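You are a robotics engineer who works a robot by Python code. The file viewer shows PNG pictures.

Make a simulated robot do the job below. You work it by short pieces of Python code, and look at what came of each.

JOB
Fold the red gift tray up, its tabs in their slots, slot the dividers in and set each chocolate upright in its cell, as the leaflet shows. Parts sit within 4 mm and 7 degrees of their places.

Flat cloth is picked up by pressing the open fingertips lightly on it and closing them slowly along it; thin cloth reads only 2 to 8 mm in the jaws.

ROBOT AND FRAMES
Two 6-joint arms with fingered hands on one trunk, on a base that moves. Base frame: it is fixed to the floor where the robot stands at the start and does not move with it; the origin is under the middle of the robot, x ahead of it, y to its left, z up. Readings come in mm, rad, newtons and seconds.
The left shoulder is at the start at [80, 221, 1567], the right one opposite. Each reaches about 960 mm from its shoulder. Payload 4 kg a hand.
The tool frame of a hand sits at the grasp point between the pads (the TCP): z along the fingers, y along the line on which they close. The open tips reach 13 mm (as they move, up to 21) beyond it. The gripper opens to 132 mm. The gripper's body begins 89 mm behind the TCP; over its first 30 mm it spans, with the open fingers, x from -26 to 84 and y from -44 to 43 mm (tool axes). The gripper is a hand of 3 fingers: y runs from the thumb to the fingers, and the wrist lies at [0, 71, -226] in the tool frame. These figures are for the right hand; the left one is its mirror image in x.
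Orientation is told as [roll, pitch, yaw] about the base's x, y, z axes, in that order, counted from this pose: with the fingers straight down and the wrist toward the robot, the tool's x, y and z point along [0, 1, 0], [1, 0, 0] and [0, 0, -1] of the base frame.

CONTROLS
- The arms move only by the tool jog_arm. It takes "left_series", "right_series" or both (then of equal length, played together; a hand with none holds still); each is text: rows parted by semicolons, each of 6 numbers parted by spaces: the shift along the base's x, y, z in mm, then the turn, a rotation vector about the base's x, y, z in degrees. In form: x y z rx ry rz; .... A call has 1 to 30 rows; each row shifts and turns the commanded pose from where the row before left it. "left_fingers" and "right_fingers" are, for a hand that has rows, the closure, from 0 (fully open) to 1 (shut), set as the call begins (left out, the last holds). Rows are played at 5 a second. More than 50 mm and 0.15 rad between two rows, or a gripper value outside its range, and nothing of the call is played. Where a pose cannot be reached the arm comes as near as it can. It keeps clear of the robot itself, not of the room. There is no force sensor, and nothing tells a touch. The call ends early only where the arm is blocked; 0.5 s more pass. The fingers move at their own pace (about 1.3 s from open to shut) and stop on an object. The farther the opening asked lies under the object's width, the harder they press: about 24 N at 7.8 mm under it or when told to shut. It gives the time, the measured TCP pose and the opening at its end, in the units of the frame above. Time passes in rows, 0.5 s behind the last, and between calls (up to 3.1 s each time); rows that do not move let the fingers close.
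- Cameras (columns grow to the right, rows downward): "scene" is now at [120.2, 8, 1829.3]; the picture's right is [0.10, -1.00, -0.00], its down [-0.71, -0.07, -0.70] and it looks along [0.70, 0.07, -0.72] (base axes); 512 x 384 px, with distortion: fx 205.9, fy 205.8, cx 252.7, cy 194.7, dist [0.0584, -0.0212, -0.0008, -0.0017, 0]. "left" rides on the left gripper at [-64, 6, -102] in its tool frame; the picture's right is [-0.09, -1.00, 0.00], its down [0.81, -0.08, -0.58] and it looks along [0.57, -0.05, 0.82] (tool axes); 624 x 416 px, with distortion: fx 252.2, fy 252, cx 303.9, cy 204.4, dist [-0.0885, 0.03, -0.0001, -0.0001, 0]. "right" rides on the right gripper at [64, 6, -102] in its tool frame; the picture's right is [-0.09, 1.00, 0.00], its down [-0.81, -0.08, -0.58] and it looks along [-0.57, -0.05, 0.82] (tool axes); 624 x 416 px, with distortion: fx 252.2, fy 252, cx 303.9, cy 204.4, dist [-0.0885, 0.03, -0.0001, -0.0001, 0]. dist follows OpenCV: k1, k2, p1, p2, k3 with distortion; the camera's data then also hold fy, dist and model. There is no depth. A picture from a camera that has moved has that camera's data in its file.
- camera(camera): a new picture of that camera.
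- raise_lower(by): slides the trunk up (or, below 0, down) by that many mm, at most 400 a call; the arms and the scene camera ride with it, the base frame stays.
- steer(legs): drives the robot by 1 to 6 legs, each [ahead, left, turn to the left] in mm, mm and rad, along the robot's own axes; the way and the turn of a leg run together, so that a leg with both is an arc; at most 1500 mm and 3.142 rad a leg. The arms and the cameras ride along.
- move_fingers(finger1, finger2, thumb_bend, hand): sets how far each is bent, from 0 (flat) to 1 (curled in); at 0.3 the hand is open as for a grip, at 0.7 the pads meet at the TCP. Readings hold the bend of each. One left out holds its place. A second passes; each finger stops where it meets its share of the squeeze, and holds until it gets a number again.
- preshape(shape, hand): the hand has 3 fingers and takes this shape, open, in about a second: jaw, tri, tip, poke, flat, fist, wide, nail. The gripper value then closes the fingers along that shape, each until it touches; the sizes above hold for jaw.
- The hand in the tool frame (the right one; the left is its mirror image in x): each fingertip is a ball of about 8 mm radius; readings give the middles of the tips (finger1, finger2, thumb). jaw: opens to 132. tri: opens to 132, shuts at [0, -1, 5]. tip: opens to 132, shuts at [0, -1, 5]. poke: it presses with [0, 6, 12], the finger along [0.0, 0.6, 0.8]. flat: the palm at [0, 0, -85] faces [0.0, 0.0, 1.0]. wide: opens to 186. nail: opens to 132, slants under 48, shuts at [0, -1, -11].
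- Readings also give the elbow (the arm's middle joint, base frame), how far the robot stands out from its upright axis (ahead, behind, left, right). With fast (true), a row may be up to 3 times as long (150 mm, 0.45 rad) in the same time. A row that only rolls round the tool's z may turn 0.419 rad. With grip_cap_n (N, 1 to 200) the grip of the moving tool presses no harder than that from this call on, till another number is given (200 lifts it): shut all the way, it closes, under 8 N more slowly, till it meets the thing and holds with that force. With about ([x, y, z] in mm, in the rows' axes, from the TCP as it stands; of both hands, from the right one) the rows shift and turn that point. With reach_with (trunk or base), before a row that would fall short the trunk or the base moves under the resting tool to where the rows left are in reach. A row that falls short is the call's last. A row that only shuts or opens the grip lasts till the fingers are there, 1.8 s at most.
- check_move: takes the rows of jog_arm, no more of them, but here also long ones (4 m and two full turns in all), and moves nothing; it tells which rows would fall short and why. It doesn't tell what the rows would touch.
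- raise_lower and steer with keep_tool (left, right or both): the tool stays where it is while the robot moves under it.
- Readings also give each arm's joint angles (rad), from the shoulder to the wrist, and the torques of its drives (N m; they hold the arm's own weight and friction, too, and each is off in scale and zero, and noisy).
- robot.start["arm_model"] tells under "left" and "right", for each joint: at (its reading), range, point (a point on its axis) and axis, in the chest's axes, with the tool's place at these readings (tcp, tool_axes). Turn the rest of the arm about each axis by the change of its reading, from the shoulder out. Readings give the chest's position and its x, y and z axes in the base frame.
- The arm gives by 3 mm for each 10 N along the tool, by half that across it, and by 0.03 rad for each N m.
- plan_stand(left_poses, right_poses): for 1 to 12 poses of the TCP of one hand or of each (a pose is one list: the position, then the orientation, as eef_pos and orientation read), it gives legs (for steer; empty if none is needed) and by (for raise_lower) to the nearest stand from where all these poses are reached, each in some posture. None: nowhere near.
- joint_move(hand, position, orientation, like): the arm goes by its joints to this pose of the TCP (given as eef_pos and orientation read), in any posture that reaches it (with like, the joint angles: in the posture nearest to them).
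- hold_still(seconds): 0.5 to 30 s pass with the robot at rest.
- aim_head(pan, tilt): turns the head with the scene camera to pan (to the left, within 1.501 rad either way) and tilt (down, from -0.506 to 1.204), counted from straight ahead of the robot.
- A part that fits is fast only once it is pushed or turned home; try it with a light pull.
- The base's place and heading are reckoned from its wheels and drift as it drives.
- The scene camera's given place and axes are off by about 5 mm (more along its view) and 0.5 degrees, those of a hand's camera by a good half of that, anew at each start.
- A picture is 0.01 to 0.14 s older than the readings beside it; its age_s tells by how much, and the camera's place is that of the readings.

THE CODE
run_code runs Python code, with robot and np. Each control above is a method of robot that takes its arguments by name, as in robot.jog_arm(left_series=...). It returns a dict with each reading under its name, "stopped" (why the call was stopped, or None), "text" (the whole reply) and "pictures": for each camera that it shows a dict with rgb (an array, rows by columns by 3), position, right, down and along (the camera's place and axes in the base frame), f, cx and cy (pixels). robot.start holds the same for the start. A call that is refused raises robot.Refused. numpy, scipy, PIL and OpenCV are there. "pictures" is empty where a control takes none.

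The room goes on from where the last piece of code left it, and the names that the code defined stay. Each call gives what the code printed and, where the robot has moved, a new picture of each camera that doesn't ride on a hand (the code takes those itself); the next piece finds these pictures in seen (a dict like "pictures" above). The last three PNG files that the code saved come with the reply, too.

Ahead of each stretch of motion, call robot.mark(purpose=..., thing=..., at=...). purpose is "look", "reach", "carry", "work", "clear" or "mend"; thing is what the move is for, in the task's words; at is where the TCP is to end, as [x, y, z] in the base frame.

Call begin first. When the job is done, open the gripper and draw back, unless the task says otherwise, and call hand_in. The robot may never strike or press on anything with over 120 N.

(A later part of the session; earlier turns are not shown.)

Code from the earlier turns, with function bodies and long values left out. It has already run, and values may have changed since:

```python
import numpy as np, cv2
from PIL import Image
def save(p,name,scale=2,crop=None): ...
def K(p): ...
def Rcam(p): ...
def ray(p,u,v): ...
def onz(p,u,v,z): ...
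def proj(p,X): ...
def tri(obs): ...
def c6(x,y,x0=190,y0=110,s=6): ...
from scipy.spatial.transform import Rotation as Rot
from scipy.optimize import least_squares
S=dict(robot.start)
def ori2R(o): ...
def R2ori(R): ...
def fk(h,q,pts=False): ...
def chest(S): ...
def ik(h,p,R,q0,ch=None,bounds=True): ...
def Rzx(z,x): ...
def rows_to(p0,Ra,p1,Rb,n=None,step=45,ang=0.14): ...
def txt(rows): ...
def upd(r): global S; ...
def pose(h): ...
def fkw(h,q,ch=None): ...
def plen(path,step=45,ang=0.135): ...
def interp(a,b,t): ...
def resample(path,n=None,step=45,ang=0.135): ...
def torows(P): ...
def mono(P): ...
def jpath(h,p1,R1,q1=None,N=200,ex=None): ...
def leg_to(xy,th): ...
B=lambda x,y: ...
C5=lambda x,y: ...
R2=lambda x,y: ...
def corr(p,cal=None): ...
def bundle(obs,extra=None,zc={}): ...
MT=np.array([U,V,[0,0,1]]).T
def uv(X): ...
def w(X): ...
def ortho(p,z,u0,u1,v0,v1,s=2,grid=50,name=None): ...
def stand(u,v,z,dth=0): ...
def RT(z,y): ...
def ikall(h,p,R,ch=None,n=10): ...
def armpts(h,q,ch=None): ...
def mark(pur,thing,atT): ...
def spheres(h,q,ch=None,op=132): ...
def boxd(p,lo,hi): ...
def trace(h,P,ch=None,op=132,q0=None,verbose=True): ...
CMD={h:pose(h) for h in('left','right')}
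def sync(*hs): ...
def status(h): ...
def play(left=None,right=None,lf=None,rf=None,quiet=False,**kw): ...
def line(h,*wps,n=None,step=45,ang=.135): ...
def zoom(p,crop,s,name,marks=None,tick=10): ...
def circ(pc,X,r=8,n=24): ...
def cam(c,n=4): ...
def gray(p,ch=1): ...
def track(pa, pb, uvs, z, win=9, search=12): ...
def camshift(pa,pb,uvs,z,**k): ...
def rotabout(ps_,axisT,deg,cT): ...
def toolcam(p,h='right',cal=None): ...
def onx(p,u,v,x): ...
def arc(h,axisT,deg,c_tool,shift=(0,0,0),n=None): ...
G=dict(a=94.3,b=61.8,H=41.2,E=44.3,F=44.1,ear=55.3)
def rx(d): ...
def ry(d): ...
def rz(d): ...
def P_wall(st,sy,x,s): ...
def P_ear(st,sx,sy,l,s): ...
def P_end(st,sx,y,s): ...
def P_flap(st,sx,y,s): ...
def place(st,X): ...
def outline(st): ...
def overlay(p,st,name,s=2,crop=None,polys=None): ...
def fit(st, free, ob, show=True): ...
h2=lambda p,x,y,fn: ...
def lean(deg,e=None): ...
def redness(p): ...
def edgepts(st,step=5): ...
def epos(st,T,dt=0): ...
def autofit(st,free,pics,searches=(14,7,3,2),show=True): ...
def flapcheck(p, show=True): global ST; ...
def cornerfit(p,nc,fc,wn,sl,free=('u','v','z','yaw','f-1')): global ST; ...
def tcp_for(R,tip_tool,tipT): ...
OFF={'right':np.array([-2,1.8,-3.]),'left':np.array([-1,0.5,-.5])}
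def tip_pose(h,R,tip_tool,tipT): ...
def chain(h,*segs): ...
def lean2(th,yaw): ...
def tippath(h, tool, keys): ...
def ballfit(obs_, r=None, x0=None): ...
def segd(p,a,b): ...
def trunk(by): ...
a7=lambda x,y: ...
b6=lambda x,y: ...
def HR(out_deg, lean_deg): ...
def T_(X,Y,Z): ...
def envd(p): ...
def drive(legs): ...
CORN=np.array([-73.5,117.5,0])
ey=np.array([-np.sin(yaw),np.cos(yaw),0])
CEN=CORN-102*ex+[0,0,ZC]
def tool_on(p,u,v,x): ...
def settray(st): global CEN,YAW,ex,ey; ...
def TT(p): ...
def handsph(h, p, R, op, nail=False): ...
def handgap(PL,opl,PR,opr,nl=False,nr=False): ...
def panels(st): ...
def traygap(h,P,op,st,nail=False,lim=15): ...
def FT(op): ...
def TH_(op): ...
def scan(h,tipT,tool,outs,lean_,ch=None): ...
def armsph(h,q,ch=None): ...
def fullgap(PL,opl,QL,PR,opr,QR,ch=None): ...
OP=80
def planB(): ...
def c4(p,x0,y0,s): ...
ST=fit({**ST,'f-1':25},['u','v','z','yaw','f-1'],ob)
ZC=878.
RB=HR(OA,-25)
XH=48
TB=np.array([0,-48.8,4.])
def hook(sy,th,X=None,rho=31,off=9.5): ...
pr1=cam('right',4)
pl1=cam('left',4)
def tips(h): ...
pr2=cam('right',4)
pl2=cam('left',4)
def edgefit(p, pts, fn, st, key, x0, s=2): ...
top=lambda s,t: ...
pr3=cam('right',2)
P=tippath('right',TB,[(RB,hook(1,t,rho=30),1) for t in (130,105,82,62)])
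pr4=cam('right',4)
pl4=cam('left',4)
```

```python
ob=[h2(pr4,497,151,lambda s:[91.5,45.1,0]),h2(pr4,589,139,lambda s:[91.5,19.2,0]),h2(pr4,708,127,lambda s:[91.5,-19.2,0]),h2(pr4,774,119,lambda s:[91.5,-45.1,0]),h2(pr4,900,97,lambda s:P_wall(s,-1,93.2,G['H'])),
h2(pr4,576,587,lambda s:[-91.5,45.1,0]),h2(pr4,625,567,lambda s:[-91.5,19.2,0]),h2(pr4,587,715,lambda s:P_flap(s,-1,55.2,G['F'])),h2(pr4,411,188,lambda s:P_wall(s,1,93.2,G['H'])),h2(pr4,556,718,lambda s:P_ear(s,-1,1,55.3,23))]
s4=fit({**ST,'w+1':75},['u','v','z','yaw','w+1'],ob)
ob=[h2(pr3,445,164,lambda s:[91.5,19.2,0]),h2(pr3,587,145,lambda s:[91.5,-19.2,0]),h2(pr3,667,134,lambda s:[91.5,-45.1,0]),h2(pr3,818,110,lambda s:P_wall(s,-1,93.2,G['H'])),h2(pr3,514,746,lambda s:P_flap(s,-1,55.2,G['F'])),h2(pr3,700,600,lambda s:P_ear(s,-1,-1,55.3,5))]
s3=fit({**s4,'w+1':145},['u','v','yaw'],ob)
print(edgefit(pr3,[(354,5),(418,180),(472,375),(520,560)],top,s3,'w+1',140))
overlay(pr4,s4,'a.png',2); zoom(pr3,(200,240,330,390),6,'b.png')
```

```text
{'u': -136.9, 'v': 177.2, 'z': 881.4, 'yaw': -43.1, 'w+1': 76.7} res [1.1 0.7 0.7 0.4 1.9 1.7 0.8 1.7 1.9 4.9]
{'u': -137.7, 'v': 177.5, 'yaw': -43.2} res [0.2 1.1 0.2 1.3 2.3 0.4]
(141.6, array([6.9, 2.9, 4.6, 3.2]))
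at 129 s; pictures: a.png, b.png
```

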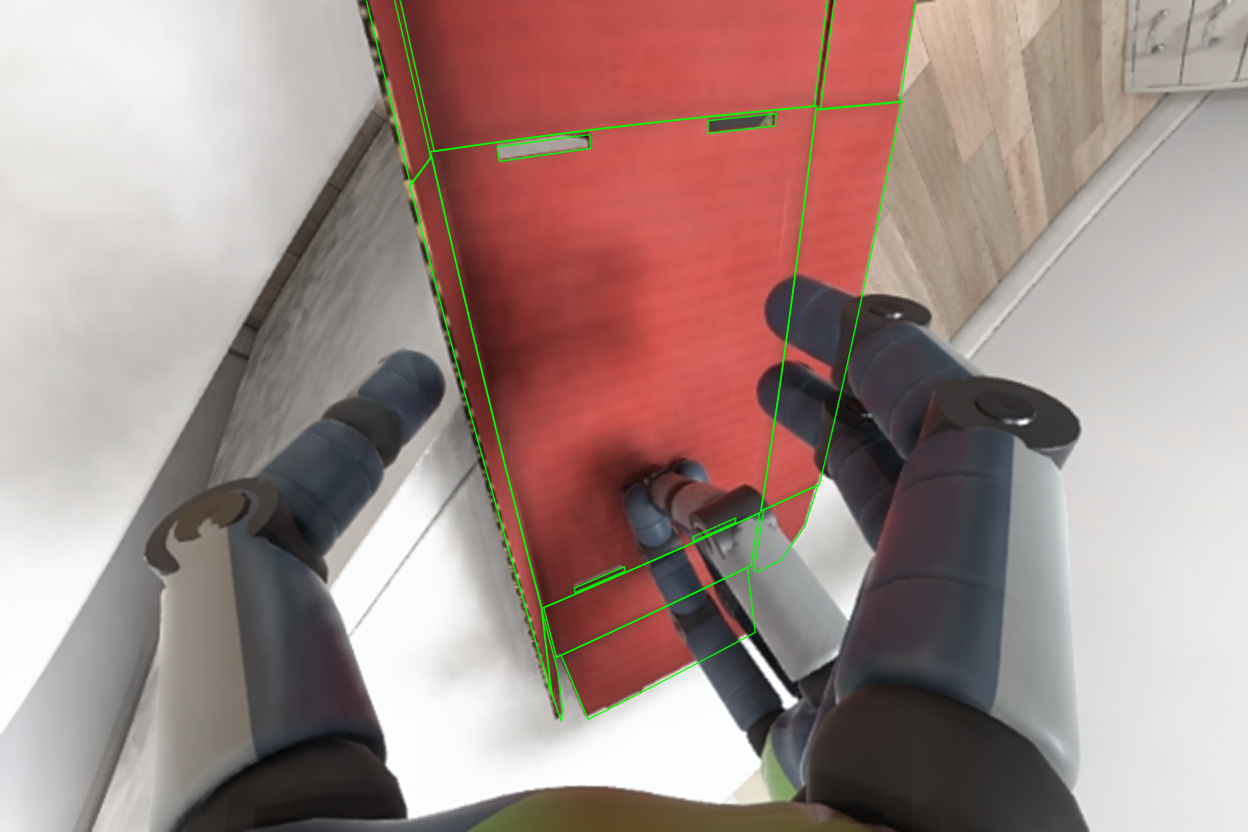

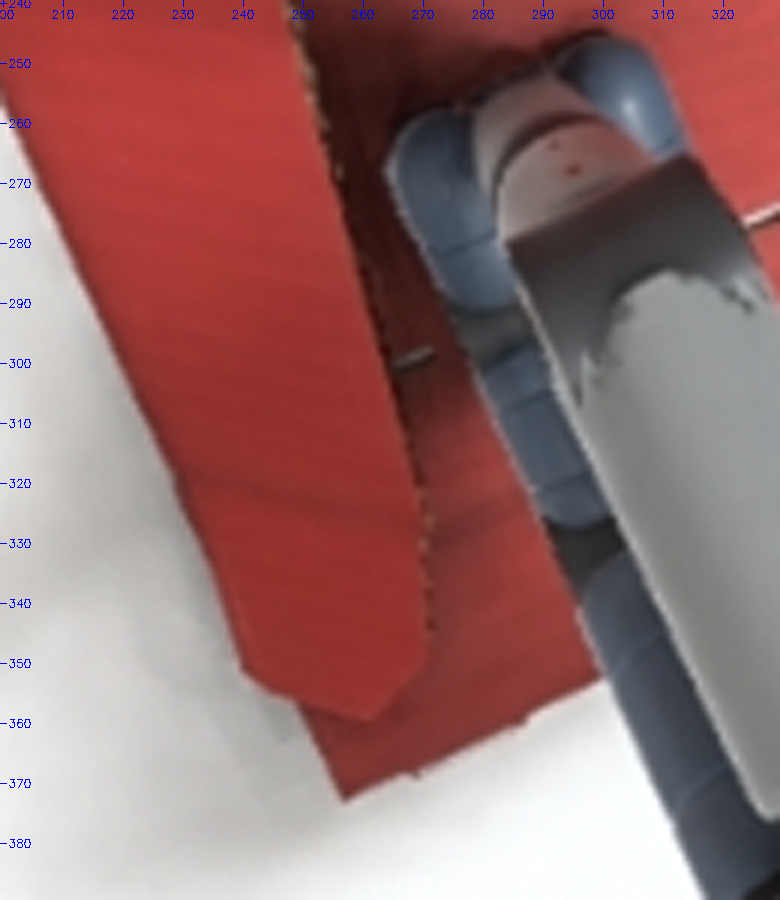

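```python
Z=c4(pr3,200,240,6)
ob=[Z(177,478,lambda s:P_wall(s,1,-93.2,0)),Z(428,515,lambda s:P_wall(s,1,-93.2,G['H'])),Z(430,655,lambda s:P_ear(s,-1,1,33,37.2)),Z(372,720,lambda s:P_ear(s,-1,1,55.3,23)),Z(272,697,lambda s:P_ear(s,-1,1,55.3,5)),Z(243,668,lambda s:P_ear(s,-1,1,52,2)),h2(pr3,418,178,lambda s:P_wall(s,1,93.2,G['H'])),h2(pr3,268,192,lambda s:P_wall(s,1,93.2,0))]
t=fit({**s3,'w+1':140},['w+1','e-1+1'],ob); t=fit({**s3,'w+1':140},['w+1','e-1+1','z'],ob)
overlay(pr3,t,'a.png',2)
zoom(pr4,(250,280,330,370),9,'b.png'); zoom(pl4,(60,0,312,140),4,'c.png',tick=20)
```

```text
{'w+1': 144.7, 'e-1+1': -6.2} res [2.  1.4 0.8 1.8 1.8 1.6 2.  5.4]
{'w+1': 144.8, 'e-1+1': -5.9, 'z': 881.8} res [1.9 1.8 0.8 1.6 1.6 1.7 1.9 5.4]
at 129 s; pictures: a.png, b.png, c.png
```

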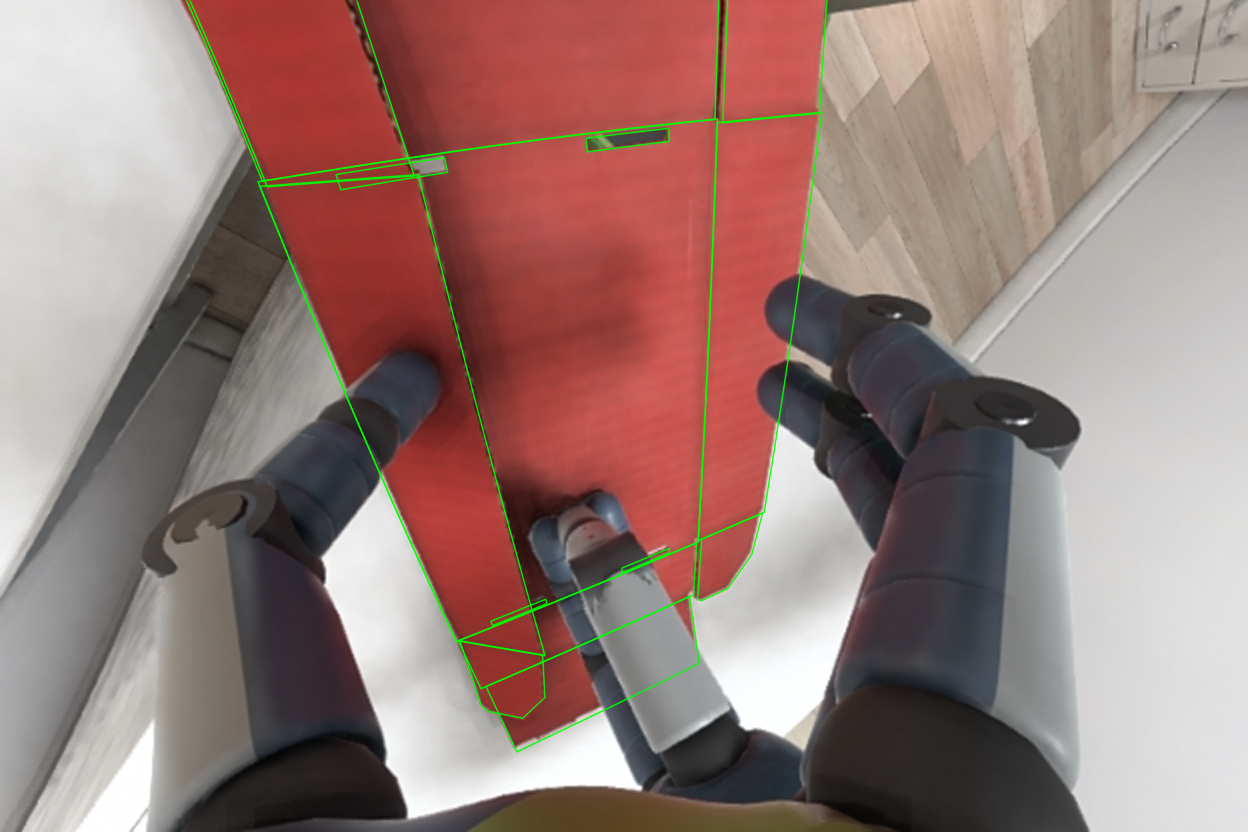

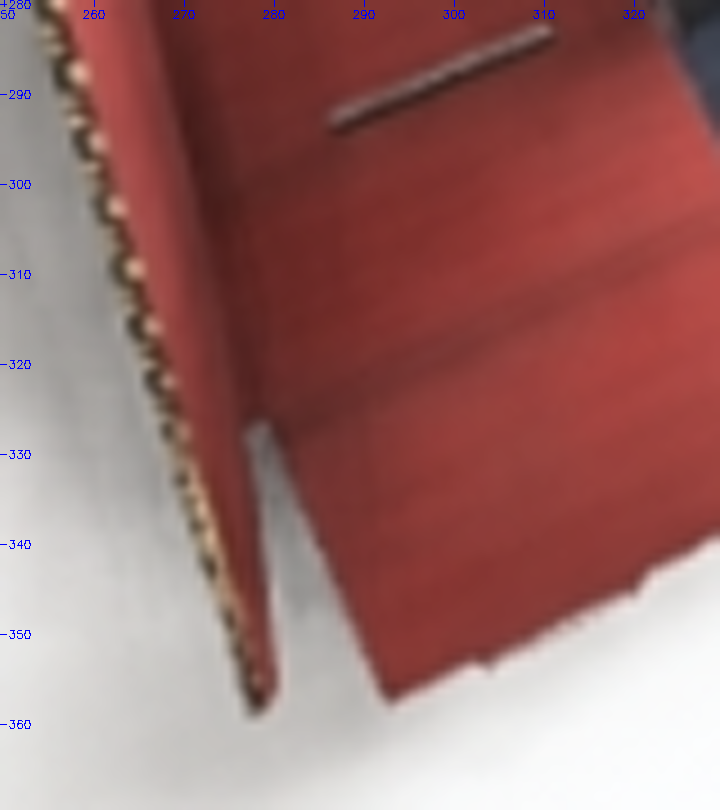

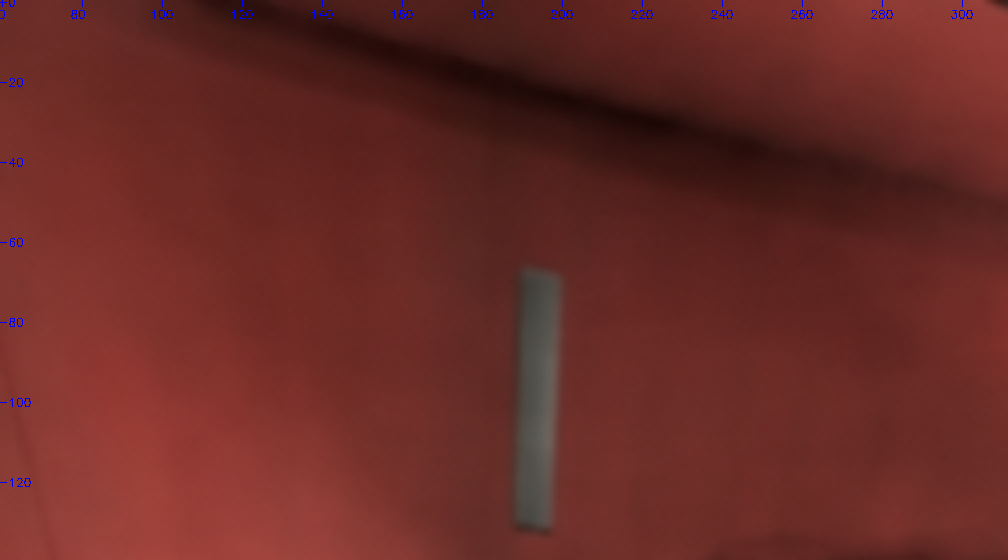

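```python
ST=dict(s4); settray(ST)
def tortho(p,st,Z,X0,X1,Y0,Y1,s,name,grid=10,gain=1.):
    p=corr(p); xx,yy=np.meshgrid(np.arange(X0,X1,1/s),np.arange(Y1,Y0,-1/s))
    X=w(place(st,np.stack([xx.ravel(),yy.ravel(),np.full(xx.size,Z)],1))); Xc=(X-p['position'])@Rcam(p)
    x=Xc[:,0]/Xc[:,2];y=Xc[:,1]/Xc[:,2];r2=x*x+y*y;k1,k2,p1,p2,k3=p['dist'];f=1+k1*r2+k2*r2*r2
    mx=(x*f+2*p1*x*y+p2*(r2+2*x*x))*p['f']+p['cx'];my=(y*f+p1*(r2+2*y*y)+2*p2*x*y)*p['fy']+p['cy'];mx[(Xc[:,2]<=0)|(r2>4)]=-10
    im=cv2.remap(p['rgb'],mx.reshape(xx.shape).astype('f4'),my.reshape(xx.shape).astype('f4'),cv2.INTER_CUBIC); raw=im.copy()
    if gain!=1: im=np.clip((im.astype(float)-np.median(im,(0,1)))*gain+np.median(im,(0,1)),0,255).astype(np.uint8)
    for g in np.arange(np.ceil(X0/grid)*grid,X1,grid): a=int(round((g-X0)*s)); cv2.line(im,(a,0),(a,10),(0,255,255),1); cv2.putText(im,'%g'%g,(a-10,24),0,.42,(0,255,255),1)
    for g in np.arange(np.ceil(Y0/grid)*grid,Y1,grid): a=int(round((Y1-g)*s)); cv2.line(im,(0,a),(10,a),(0,255,255),1); cv2.putText(im,'%g'%g,(12,a+4),0,.42,(0,255,255),1)
    if name: Image.fromarray(im).save(name)
    return raw
im=tortho(pr4,ST,0,60,150,-110,70,6,'a.png',gain=3)
prof=im[int((70-15)*6):int((70+15)*6),:,0].mean(0); print([(round(60+i/6,1),round(prof[i],1)) for i in range(150,270,3)])
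for u,v in ((647,503),(690,476)): print(TT(uv(onz(corr(pr4),u/2,v/2,CEN[2]+8))).round(1))
tips('left')
```

```text
[(85.0, np.float64(211.1)), (85.5, np.float64(211.5)), (86.0, np.float64(211.4)), (86.5, np.float64(210.8)), (87.0, np.float64(209.8)), (87.5, np.float64(208.8)), (88.0, np.float64(207.7)), (88.5, np.float64(206.8)), (89.0, np.float64(206.1)), (89.5, np.float64(205.7)), (90.0, np.float64(205.7)), (90.5, np.float64(205.6)), (91.0, np.float64(204.7)), (91.5, np.float64(203.4)), (92.0, np.float64(201.8)), (92.5, np.float64(199.7)), (93.0, np.float64(197.4)), (93.5, np.float64(195.3)), (94.0, np.float64(193.1)), (94.5, np.float64(190.7)), (95.0, np.float64(188.1)), (95.5, np.float64(185.4)), (96.0, np.float64(183.3)), (96.5, np.float64(183.6)), (97.0, np.float64(184.9)), (97.5, np.float64(187.0)), (98.0, np.float64(189.1)), (98.5, np.float64(191.1)), (99.0, np.float64(193.2)), (99.5, np.float64(195.0)), (100.0, np.float64(196.3)), (100.5, np.float64(196.3)), (101.0, np.float64(196.4)), (101.5, np.float64(197.0)), (102.0, np.float64(197.4)), (102.5, np.float64(197.8)), (103.0, np.float64(197.9)), (103.5, np.float64(198.4)), (104.0, np.float64(198.9)), (104.5, np.float64(199.2))]
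[-45.3   9.5   8. ]
[-39.5 -11.4   8. ]
left [[-43.7, 13.5, 8.0], [-40.7, -10.7, 7.3], [-41.7, 2.6, 11.1]]
at 129 s; pictures: a.png
```

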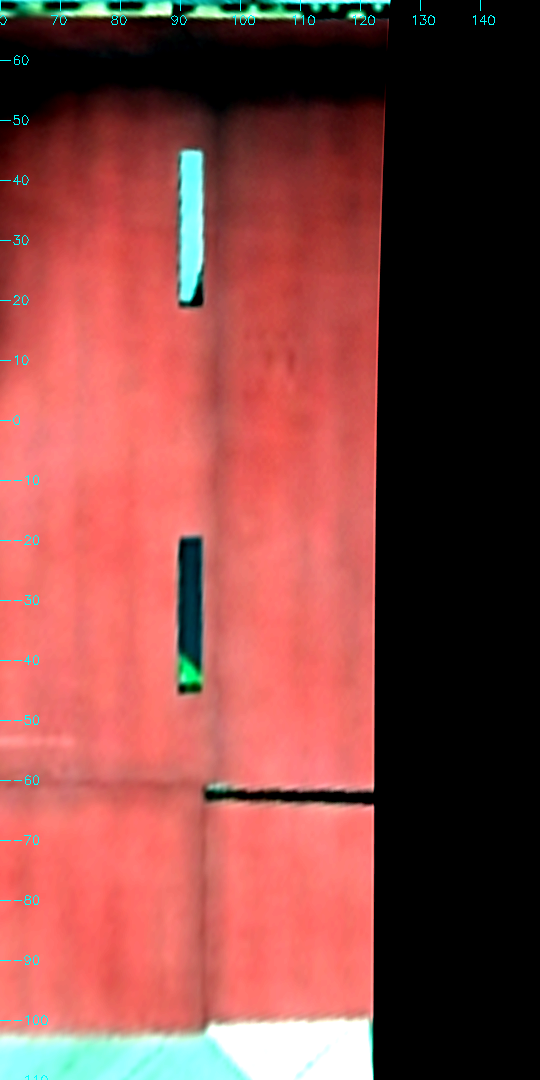

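```python
G['b']=61.2; G['H']=41.5; OA=YAW+270; RA=HR(OA,25); FB=np.array([0,48,5.6]); OFF['right']=np.array([-7.,-.8,-2.])
ST['z']=881.; settray(ST)
P=tippath('right',FB,[(HR(OA,-20),T_(XH,-2,88),1),(HR(OA,0),T_(XH,-50,78),3),(HR(OA,20),T_(XH,-108,36),3),(RA,T_(XH,-121,-10),2),(RA,T_(XH,-113,-19),1),(RA,T_(XH,-100,-19),1),(RA,T_(XH,-96,-9),1)]+[(RA,hook(-1,t,rho=30.5),1) for t in (15,32,50,68,86,104,120,132,140)])
print(np.abs(np.array(torows(P))).max(0)); Q=trace('right',P,op=OP); ql=np.array([S['left_joint angles']])
print(fullgap([CMD['left']],0,ql,P,OP,Q),traygap('right',P[:12],OP,ST),traygap('left',[pose('left')],0,{**ST,'w-1':140}))
mark('work','long wall of the gift tray',uv(P[-1][0]))
play(right=P); tips('right'); tips('left')
pr5=cam('right',3); overlay(pr5,{**ST,'w-1':140},'a.png',2)
```

```text
[20.51  6.64 32.07  2.05  6.34  1.24]
right ikerr 0.0 maxdq 0.19 q6 -1.48 -1.26 q7 -2.43 -1.27 {'leaflet': (563, 'cam', 0), 'table': (79, 'finger', 0), 'cab': (19, 'finger', 10), 'wall': (326, 'hand', 0), 'div': (243, 'finger', 0)}
(29.3, 'thumb prox', 'f tip', 0) {'w+1': (8.9, 'thumb tip', 0), 'w-1': (3.2, 'f tip', 11), 'base': (14.9, 'thumb tip', 10)} {'base': (-4.1, 'f tip', 0), 'w-1': (5.7, 'f mid', 0), 'e-1-1': (9.6, 'f prox', 0), 'cab': (-1.3, 'f tip', 0)}
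right T [-102.    141.33  933.1 ] err [-5.23 -1.85 -2.14] rerr [-0.06  0.05  0.09] z [ 0.29  0.31 -0.91] y [-0.62 -0.66 -0.42] w 80.1 bend [0.46, 0.45, 0.45] q [-0.58 -0.27  0.    1.66 -1.17 -1.29 -1.49]
   tips tool [[11.6, 46.5, 5.4], [-11.5, 49.0, 5.0], [-0.7, -48.6, 4.1]] table [[-120.7, 104.2, 908.6], [-139.3, 118.2, 907.9], [-71.3, 175.3, 949.9]]
right [[61.7, -42.2, 27.6], [38.6, -44.7, 26.9], [49.2, 43.4, 68.9]]
left [[-44.3, 15.9, 8.7], [-41.2, -8.5, 8.4], [-42.2, 4.8, 12.2]]
at 134 s; pictures: scene, a.png
```

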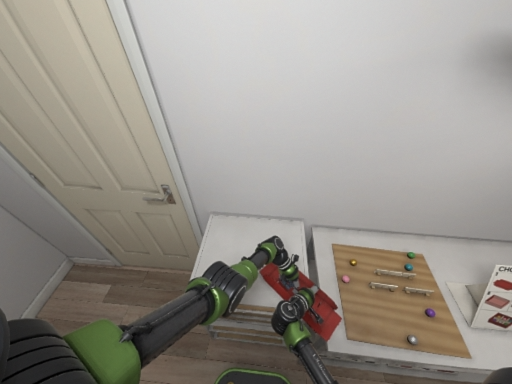

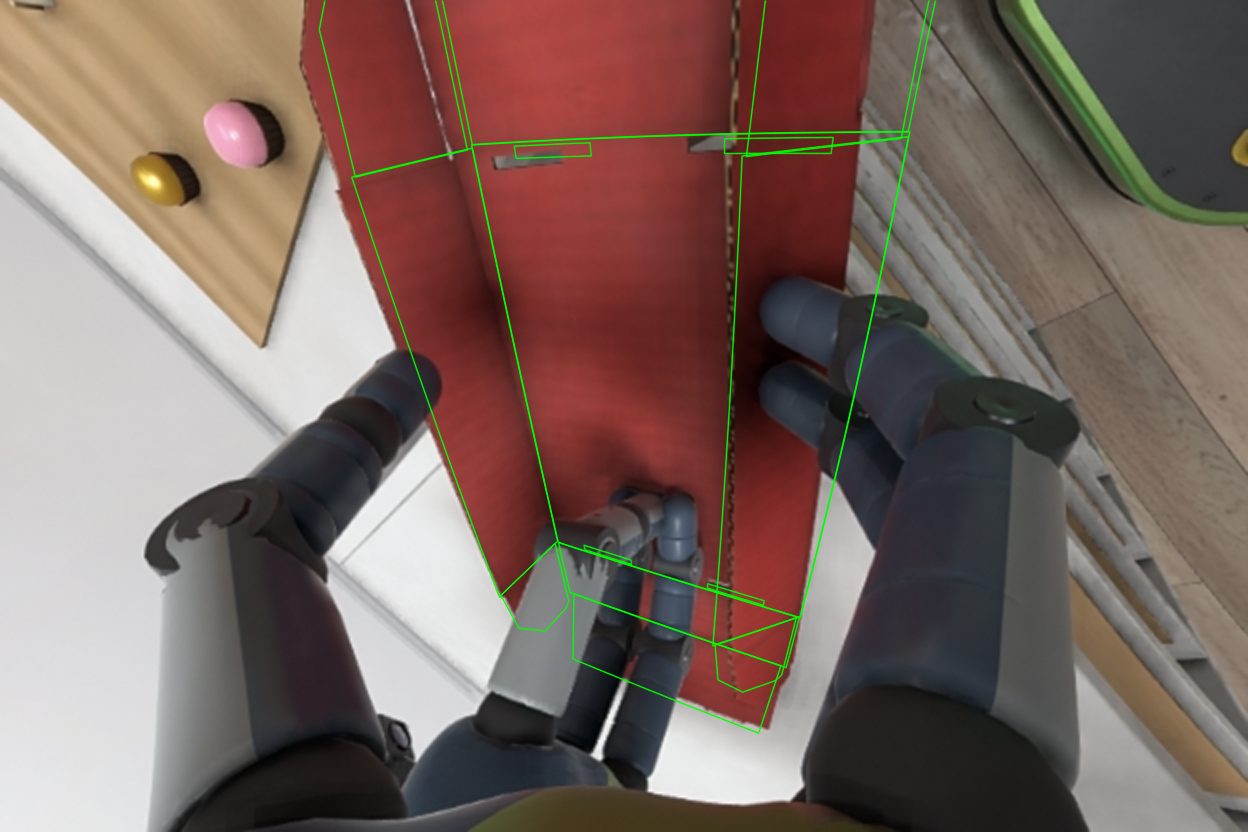

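```python
zoom(pr5,(320,250,420,380),7,'b.png'); zoom(pr5,(230,30,450,130),5,'c.png')
ob=[h2(pr5,494,164,lambda s:[91.7,45.1,0]),h2(pr5,562,156,lambda s:[91.7,19.2,0]),h2(pr5,690,146,lambda s:[91.7,-19.2,0]),h2(pr5,452,160,lambda s:[94,61.5,0]),h2(pr5,708,581,lambda s:[-91.7,-19.2,0]),h2(pr5,769,728,lambda s:P_flap(s,-1,-55.2,G['F'])),h2(pr5,338,190,lambda s:P_wall(s,1,94,G['H']))]
s5=fit({**ST,'w-1':130},['u','v','yaw','w+1'],ob)
topA=lambda s,t:P_wall(s,-1,-125+250*t,G['H'])
print(edgefit(pr5,[(735,5),(730,170),(732,400),(731,600)],topA,s5,'w-1',130))
s5['w-1']=edgefit(pr5,[(735,5),(730,170),(732,400),(731,600)],topA,s5,'w-1',130)[0]
overlay(pr5,s5,'a.png',2)
```

```text
{'u': -134.5, 'v': 180.9, 'yaw': -40.2, 'w+1': 80.1} res [1.  0.7 0.7 0.4 2.1 3.1 0.7]
(122.8, array([2. , 1.8, 1.1, 0.5]))
at 134 s; pictures: b.png, c.png, a.png
```

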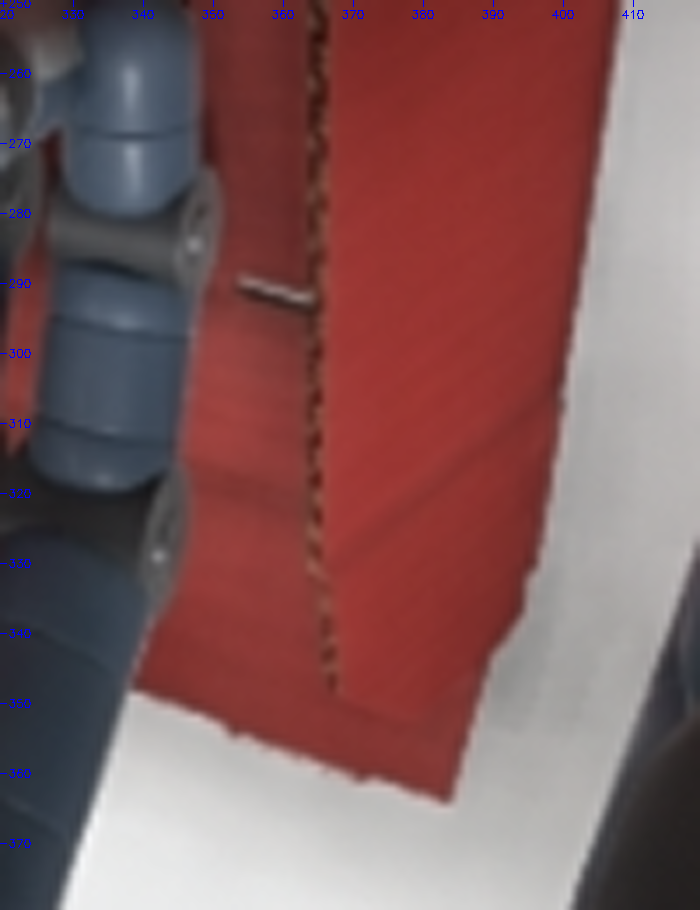

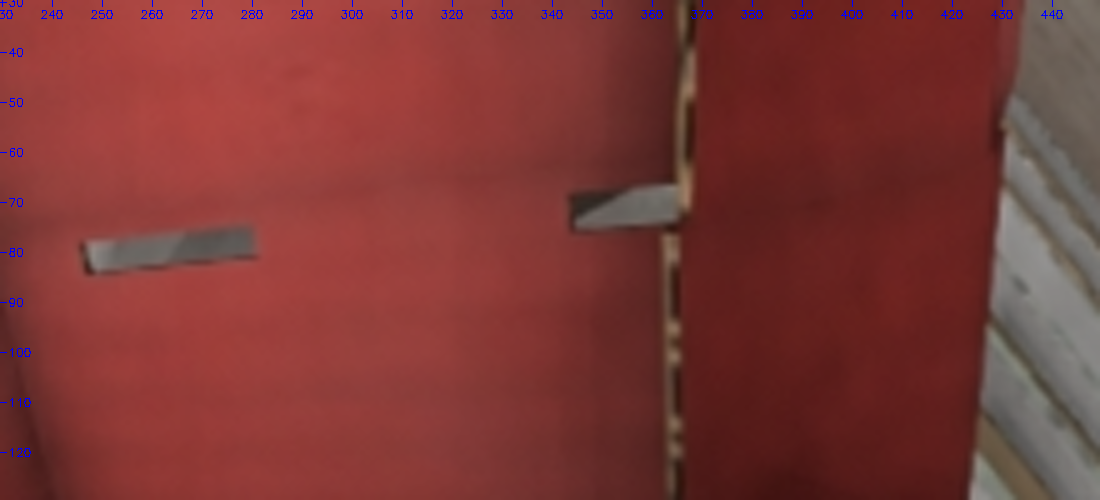

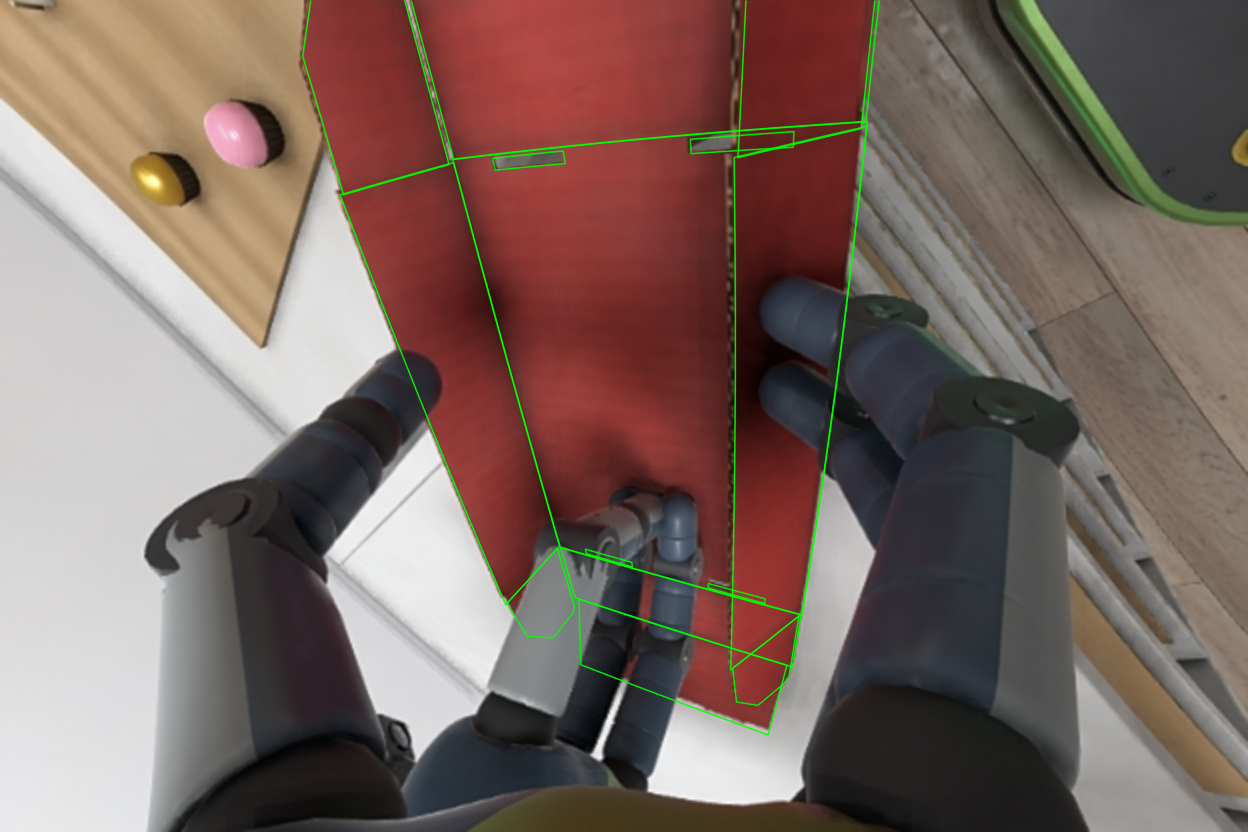

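```python
ST=dict(s5); settray(ST); tips('right'); OA=YAW+270; RA=HR(OA,25)
P=tippath('right',FB,[(RA,T_(XH,-47,23.5),1),(RA,T_(XH,-46.5,20),1)])
play(right=P); upd(robot.hold_still(seconds=4)); tips('right')
pr6=cam('right',3)
P=tippath('right',FB,[(RA,T_(XH,-52,31),1),(RA,T_(XH,-68,34),1),(RA,T_(XH,-84,38),1),(RA,T_(XH,-92,46),1)])
play(right=P); tips('right')
pr7=cam('right',4)
overlay(pr6,{**ST,'w-1':145},'a.png',2); overlay(pr7,{**ST,'w-1':80},'b.png',2)
```

```text
right [[60.0, -49.6, 27.6], [36.8, -50.9, 26.9], [52.0, 36.6, 68.9]]
right T [-101.45  146.32  929.1 ] err [-7.1  -0.32  0.74] rerr [-0.2   0.24 -0.27] z [ 0.27  0.32 -0.91] y [-0.59 -0.69 -0.42] w 78.6 bend [0.47, 0.47, 0.45] q [-0.56 -0.28  0.    1.65 -1.17 -1.22 -1.51]
   tips tool [[12.7, 46.8, 4.8], [-11.8, 47.0, 5.3], [-0.7, -48.6, 4.1]] table [[-118.1, 107.3, 905.2], [-136.7, 123.2, 904.7], [-72.2, 181.7, 945.7]]
right [[59.2, -45.2, 23.2], [34.8, -47.0, 23.0], [46.6, 41.9, 64.5]]
right T [-131.05  111.42  953.5 ] err [-7.34 -0.46 -0.86] rerr [ 0.03 -0.02  0.16] z [ 0.27  0.32 -0.91] y [-0.58 -0.69 -0.42] w 81.1 bend [0.46, 0.46, 0.45] q [-0.74 -0.33  0.    1.75 -1.15 -1.4  -1.49]
   tips tool [[12.0, 48.6, 5.6], [-12.4, 48.0, 4.4], [-0.7, -48.6, 4.1]] table [[-148.7, 71.8, 927.9], [-167.3, 87.5, 929.2], [-102.1, 146.9, 970.4]]
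right [[59.6, -92.5, 46.9], [35.2, -92.5, 48.2], [46.7, -5.1, 89.4]]
at 140 s; pictures: scene, a.png, b.png
```

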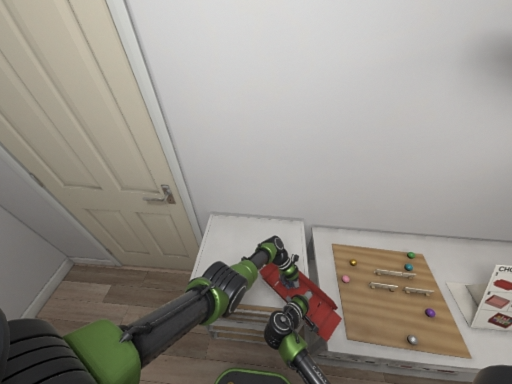

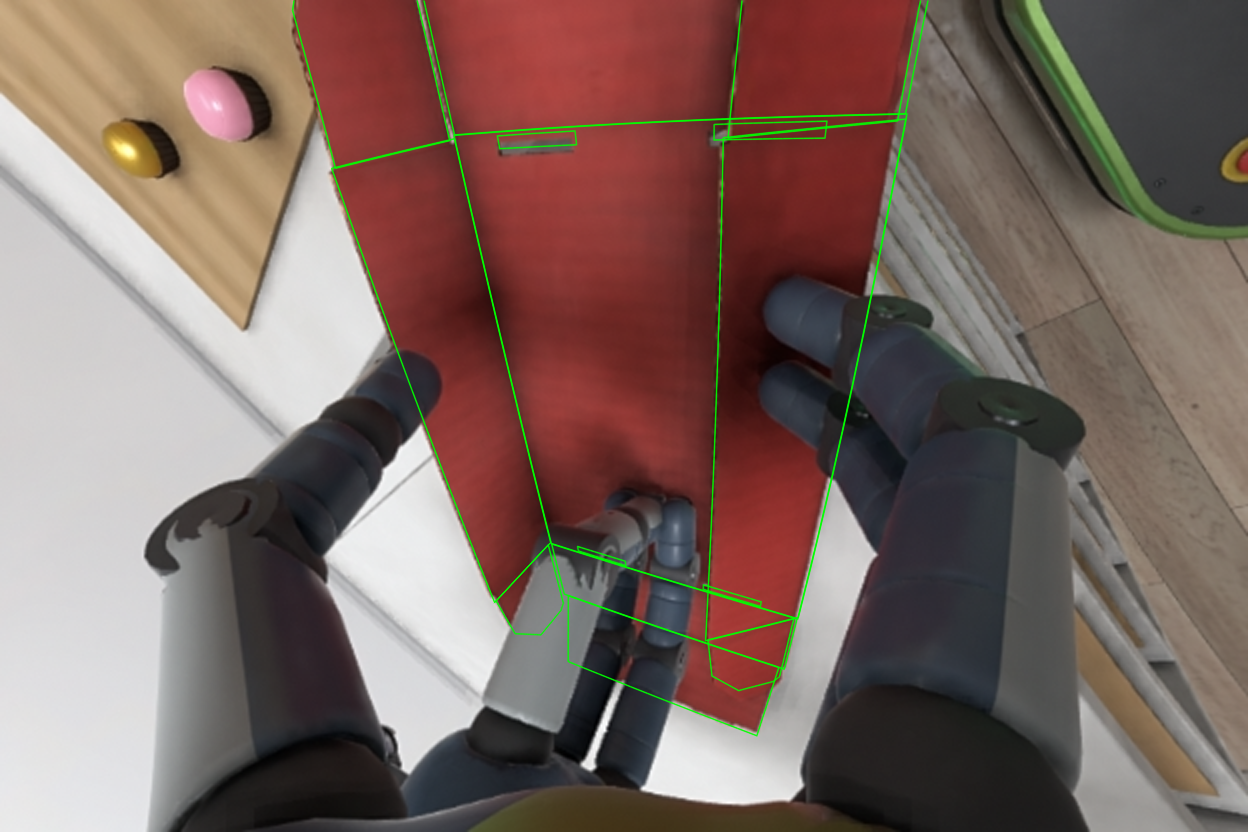

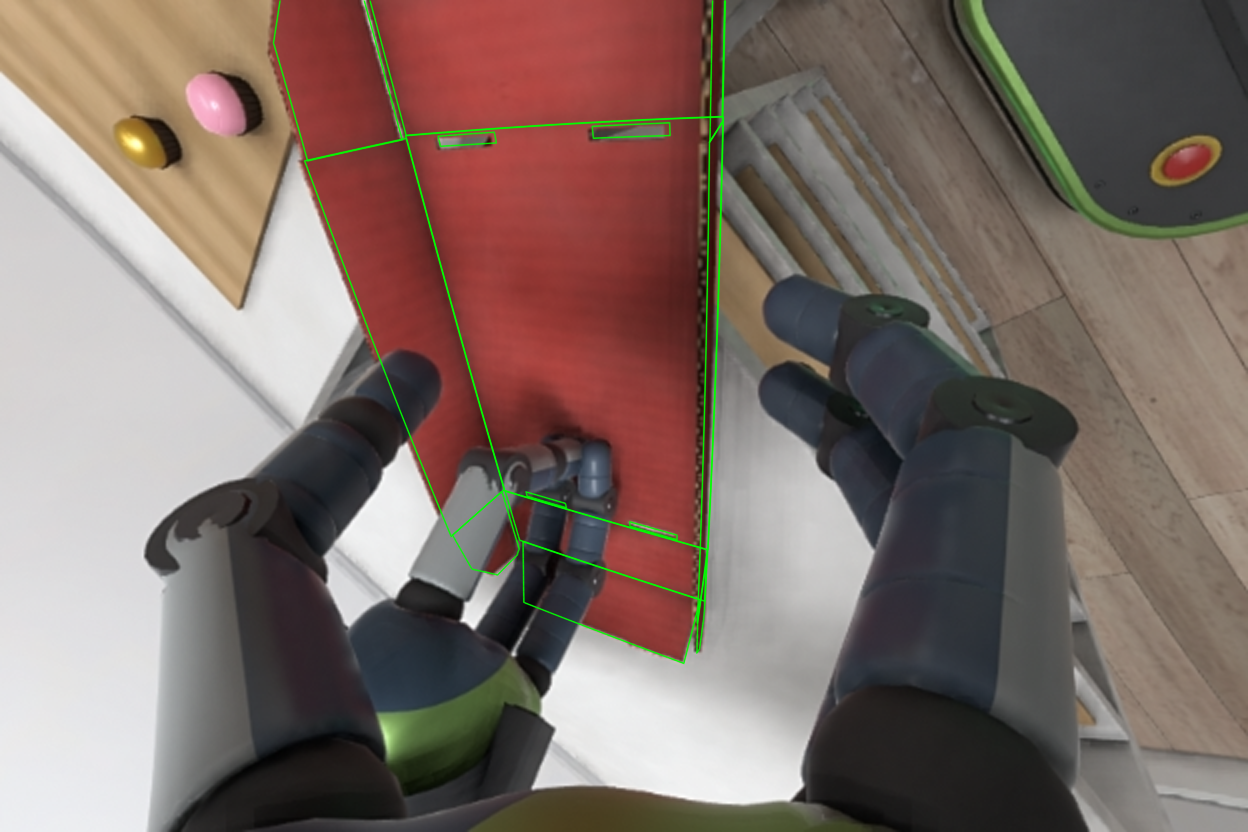

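```python
G.update(a=96.2,E=42.4,ae=94.)
def P_ear(st,sx,sy,l,s):
    t=np.radians(st.get('w%+d'%sy,0)); e=np.radians(st.get('e%+d%+d'%(sx,sy),0)); n=np.array([0,-sy*np.sin(t),np.cos(t)])
    return P_wall(st,sy,sx*G['ae'],s)+l*(np.array([sx,0,0])*np.cos(e)+n*np.sin(e))
ob=[h2(pr7,438,143,lambda s:[91.7,45.1,0]),h2(pr7,495,139,lambda s:[91.7,19.2,0]),h2(pr7,590,134,lambda s:[91.7,-19.2,0]),h2(pr7,669,130,lambda s:[91.7,-45.1,0]),h2(pr7,629,524,lambda s:[-91.7,-19.2,0]),h2(pr7,676,537,lambda s:[-91.7,-45.1,0]),h2(pr7,684,661,lambda s:P_flap(s,-1,-55.2,G['F'])),h2(pr7,303,161,lambda s:P_wall(s,1,94,G['H'])),h2(pr7,705,138,lambda s:P_wall(s,-1,94,G['H'])),h2(pr7,697,650,lambda s:P_ear(s,-1,-1,55.3,23))]
ST=fit({**ST,'w-1':80},['u','v','z','yaw','w+1','w-1','f-1'],ob); settray(ST)
for n,(u,v),x in [('80 thumb tip',(410,382),0),('thumb dj',(358,425),0),('thumb mj',(215,512),11),('f tip',(802,313),12),('f dj',(884,307),22),('f mj',(1005,403),23),('132 thumb tip',(325,388),0),('thumb dj',(305,420),0),('thumb mj',(220,520),11),('f tip',(905,303),12),('f dj',(957,315),22),('f mj',(1015,408),23)]:
    print(n,tool_on(pr7,u/2-.25,v/2-.25,x))
print(TT(CORN+[0,0,ZC])); tips('left')
```

```text
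{'u': -135.0, 'v': 181.5, 'z': 880.9, 'yaw': -40.0, 'w+1': 79.6, 'w-1': 80.6, 'f-1': 22.4} res [0.4 0.6 0.8 0.6 0.1 0.2 0.1 0.2 1.2 0.8]
80 thumb tip [  0.  -46.8   5.4]
thumb dj [  0.  -53.5 -11.7]
thumb mj [ 11.  -57.9 -48.3]
f tip [12.  47.3  1.3]
f dj [ 22.   54.4 -19. ]
f mj [ 23.   55.4 -50.7]
132 thumb tip [  0.  -70.1   6.1]
thumb dj [  0.  -68.4  -8. ]
thumb mj [ 11.  -55.8 -50.1]
f tip [12.  71.3  2.7]
f dj [ 22.   64.8 -24. ]
f mj [ 23.   56.  -51.8]
[88.29 -9.45 -2.85]
left [[-42.2, 13.5, 8.9], [-40.3, -11.0, 8.5], [-40.6, 2.3, 12.3]]
at 140 s; pictures: none, as the robot has not moved
```

```python
def handsph(h,p,R,op,nail=False):
    sx=1 if h=='right' else -1; out=[]; I=lambda *v:np.interp(op,[0,40,80,132],v)
    for x,s in((12,1),(-12,1),(0,-1)):
        t=np.array([x,s*(I(2,28,48,74) if s>0 else I(0,28.5,48.6,75)),I(3.5,5,5.2,5) if s>0 else I(1.5,4,4,4)])
        dj=t+[0,s*I(17,12,7,-4),I(-13,-17.5,-21,-22)]; mj=np.array([x,s*I(37,48,56,57),I(-37,-43,-49,-51)]); bj=np.array([x,s*32,-92])
        for a,b,r0,r1,n,nm in((t,dj,8,9.5,6,'tip'),(dj,mj,9.5,11,6,'mid'),(mj,bj,12,13,6,'prox')):
            for k in np.linspace(0,1,n): out.append((a+(b-a)*k,r0+(r1-r0)*k,('thumb ' if s<0 else 'f ')+nm))
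    for y in(-20,0,20):
        for z in(-112,-135): out.append((np.array([0,y,z]),28,'body'))
    out+=[(np.array([sx*64,6,-106]),20,'cam'),(np.array([sx*40,6,-112]),14,'cam')]
    for t in(0,.33,.66,1): out.append((np.array([0,15,-150])+t*np.array([0,56,-76]),44+8*(t==1),'wrist'))
    return uv(np.array([p+R@o[0] for o in out])),np.array([o[1] for o in out]),[o[2] for o in out]
EG=[(l,h) for l in np.linspace(0,55.3,24) for h in np.linspace(2.5,38.7,16) if h<38.8-max(0,l-33)*15.5/22.3]
def earang(h,p,R,op,st,sx,sy):
    a,r,n=handsph(h,p,R,op); a,r,n=a[:54],r[:54],n[:54]; last=None
    for e in range(170,-10,-2):
        X=place(st,[P_ear({**st,'e%+d%+d'%(sx,sy):e},sx,sy,l,s) for l,s in EG]); D=np.linalg.norm(X[:,None]-a[None],axis=2)-r[None]
        if D.min()<.75: k=np.unravel_index(D.argmin(),D.shape); return e,np.round(EG[k[0]]).tolist(),n[k[1]]
    return None
def SR(out,side=0,lean_=0):
    # as HR, and leaning sideways toward the tray's +X by side degrees
    return Rot.from_rotvec(np.radians(side)*(MT@ey)).as_matrix()@HR(out,lean_)
OA=YAW+270
for op,X,Z,yw in ((45,126,30,0),(45,100,30,0),(45,88,30,0),(45,88,30,-10),(45,88,30,10),(45,82,32,10),(30,82,32,10),(30,76,32,14)):
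    R=HR(OA+yw,0); p=w(T_(X,0,Z+5)); print(op,X,Z,yw,[earang('right',p,R,op,ST,1,sy) for sy in(-1,1)])
```

```text
45 126 30 0 [(72, [38.0, 24.0], 'f tip'), (58, [48.0, 24.0], 'thumb tip')]
45 100 30 0 [(120, [29.0, 39.0], 'f tip'), (96, [29.0, 39.0], 'thumb tip')]
45 88 30 0 [(138, [31.0, 39.0], 'f tip'), (120, [29.0, 39.0], 'thumb tip')]
45 88 30 -10 [(140, [36.0, 36.0], 'f tip'), (106, [29.0, 39.0], 'thumb tip')]
45 88 30 10 [(130, [29.0, 39.0], 'f tip'), (130, [31.0, 39.0], 'thumb tip')]
45 82 32 10 [(138, [31.0, 39.0], 'f tip'), (136, [31.0, 39.0], 'thumb tip')]
30 82 32 10 [(130, [36.0, 36.0], 'f tip'), (124, [36.0, 36.0], 'thumb tip')]
30 76 32 14 [(134, [36.0, 36.0], 'f tip'), (130, [43.0, 31.0], 'thumb tip')]
at 140 s; pictures: none, as the robot has not moved
```

```python
def tcp(h,*keys): return tippath(h,np.zeros(3),list(keys))
P1=tcp('right',(HR(OA,19),T_(122,-24,72),3),(HR(OA,13),T_(128,-3,56),2),(HR(OA,7),T_(128,10,46),1),(HR(OA,0),T_(128,10,37),1))
c0=dict(CMD); CMD['right']=P1[-1]
P2=tcp('right',(HR(OA,0),T_(128,0,36),2),(HR(OA+5,0),T_(125,0,36),2),(HR(OA+10,0),T_(118,0,36),1),(HR(OA+10,0),T_(95,0,36),2),(HR(OA+10,0),T_(84,0,36),2))
CMD.update(c0)
Q=trace('right',P1+P2[1:],op=132); print([traygap('right',[p],132,ST,lim=6) for p in P1[1:]],handgap([CMD['left']],0,P2,45))
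mark('work','ears of the gift tray',T_(84,0,36))
play(right=P1,rf=0); tips('right')
pr8=cam('right',3); overlay(pr8,ST,'a.png',2)
```

```text
right ikerr 0.0 maxdq 0.19 q6 -1.37 -0.91 q7 -2.4 -1.51 {'leaflet': (551, 'finger', 7), 'table': (81, 'finger', 12), 'cab': (48, 'finger', 16), 'wall': (382, 'finger', 16), 'div': (206, 'finger', 7)}
[{}, {}, {}, {}, {'e+1-1': (-1.7, 'f tip', 0)}, {'e+1-1': (-4.1, 'f tip', 0)}, {'e+1-1': (-5.1, 'f tip', 0)}] (71.9, 'body', 'wrist', 9)
right T [-29.49 106.14 919.1 ] err [-5.91 -1.5  -0.75] rerr [-0.04 -0.04  0.07] z [ 0. -0. -1.] y [-0.64 -0.77 -0.  ] w 131.2 bend [0.3, 0.29, 0.31] q [-0.04 -0.34  0.    1.82 -0.55 -0.99 -2.21]
   tips tool [[11.7, 73.6, 4.9], [-11.5, 74.6, 4.8], [0.0, -75.3, 3.4]] table [[-67.8, 42.2, 914.2], [-86.2, 56.4, 914.3], [18.9, 163.8, 915.7]]
right [[141.1, -63.4, 33.4], [117.9, -64.4, 33.4], [129.2, 85.5, 34.8]]
at 142 s; pictures: scene, a.png
```

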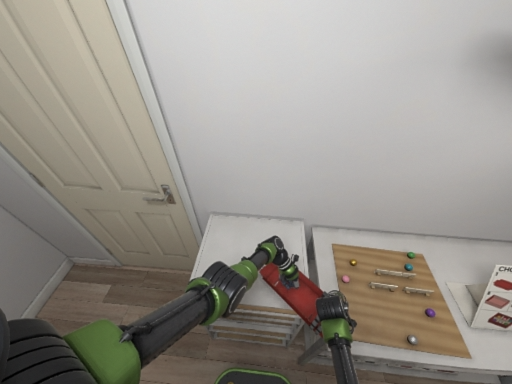

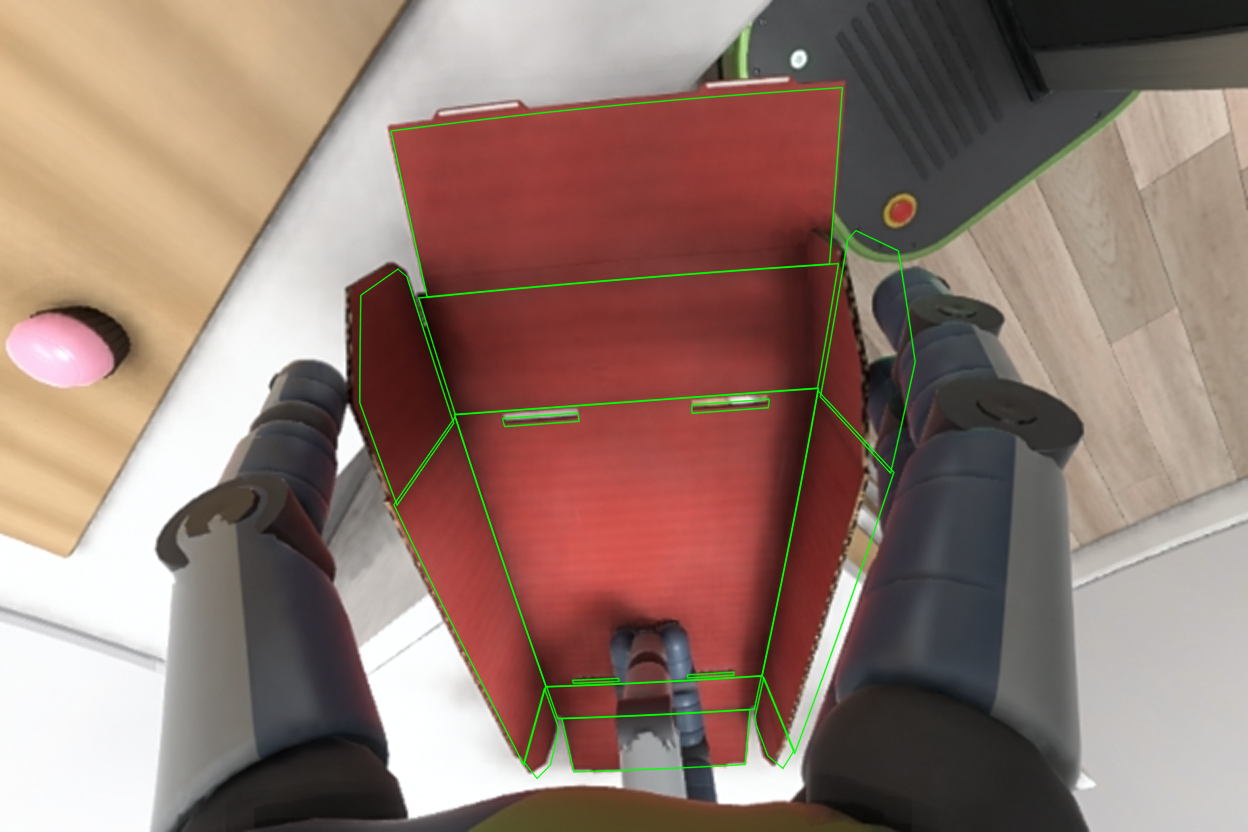

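```python
play(right=P2,rf=1-45/132); tips('right')
pr9=cam('right',3); overlay(pr9,{**ST,'e+1+1':134,'e+1-1':134},'a.png',2)
im=tortho(pr8,ST,0,80,200,-75,75,6,'b.png',gain=1.5)
```

```text
right T [-72.1  128.62 917.  ] err [-8.4   0.32 -1.85] rerr [ 0.02 -0.08  0.15] z [ 0.  0. -1.] y [-0.5  -0.87 -0.  ] w 39.5 bend [0.59, 0.59, 0.58] q [-0.15 -0.3   0.    1.77 -0.52 -0.96 -2.27]
   tips tool [[12.6, 26.6, 4.3], [-11.9, 27.3, 4.4], [-0.3, -26.7, 4.4]] table [[-74.4, 99.3, 912.7], [-96.0, 110.9, 912.6], [-59.1, 151.9, 912.6]]
right [[99.3, -24.0, 31.8], [75.3, -29.0, 31.7], [77.2, 26.2, 31.8]]
at 144 s; pictures: scene, a.png, b.png
```

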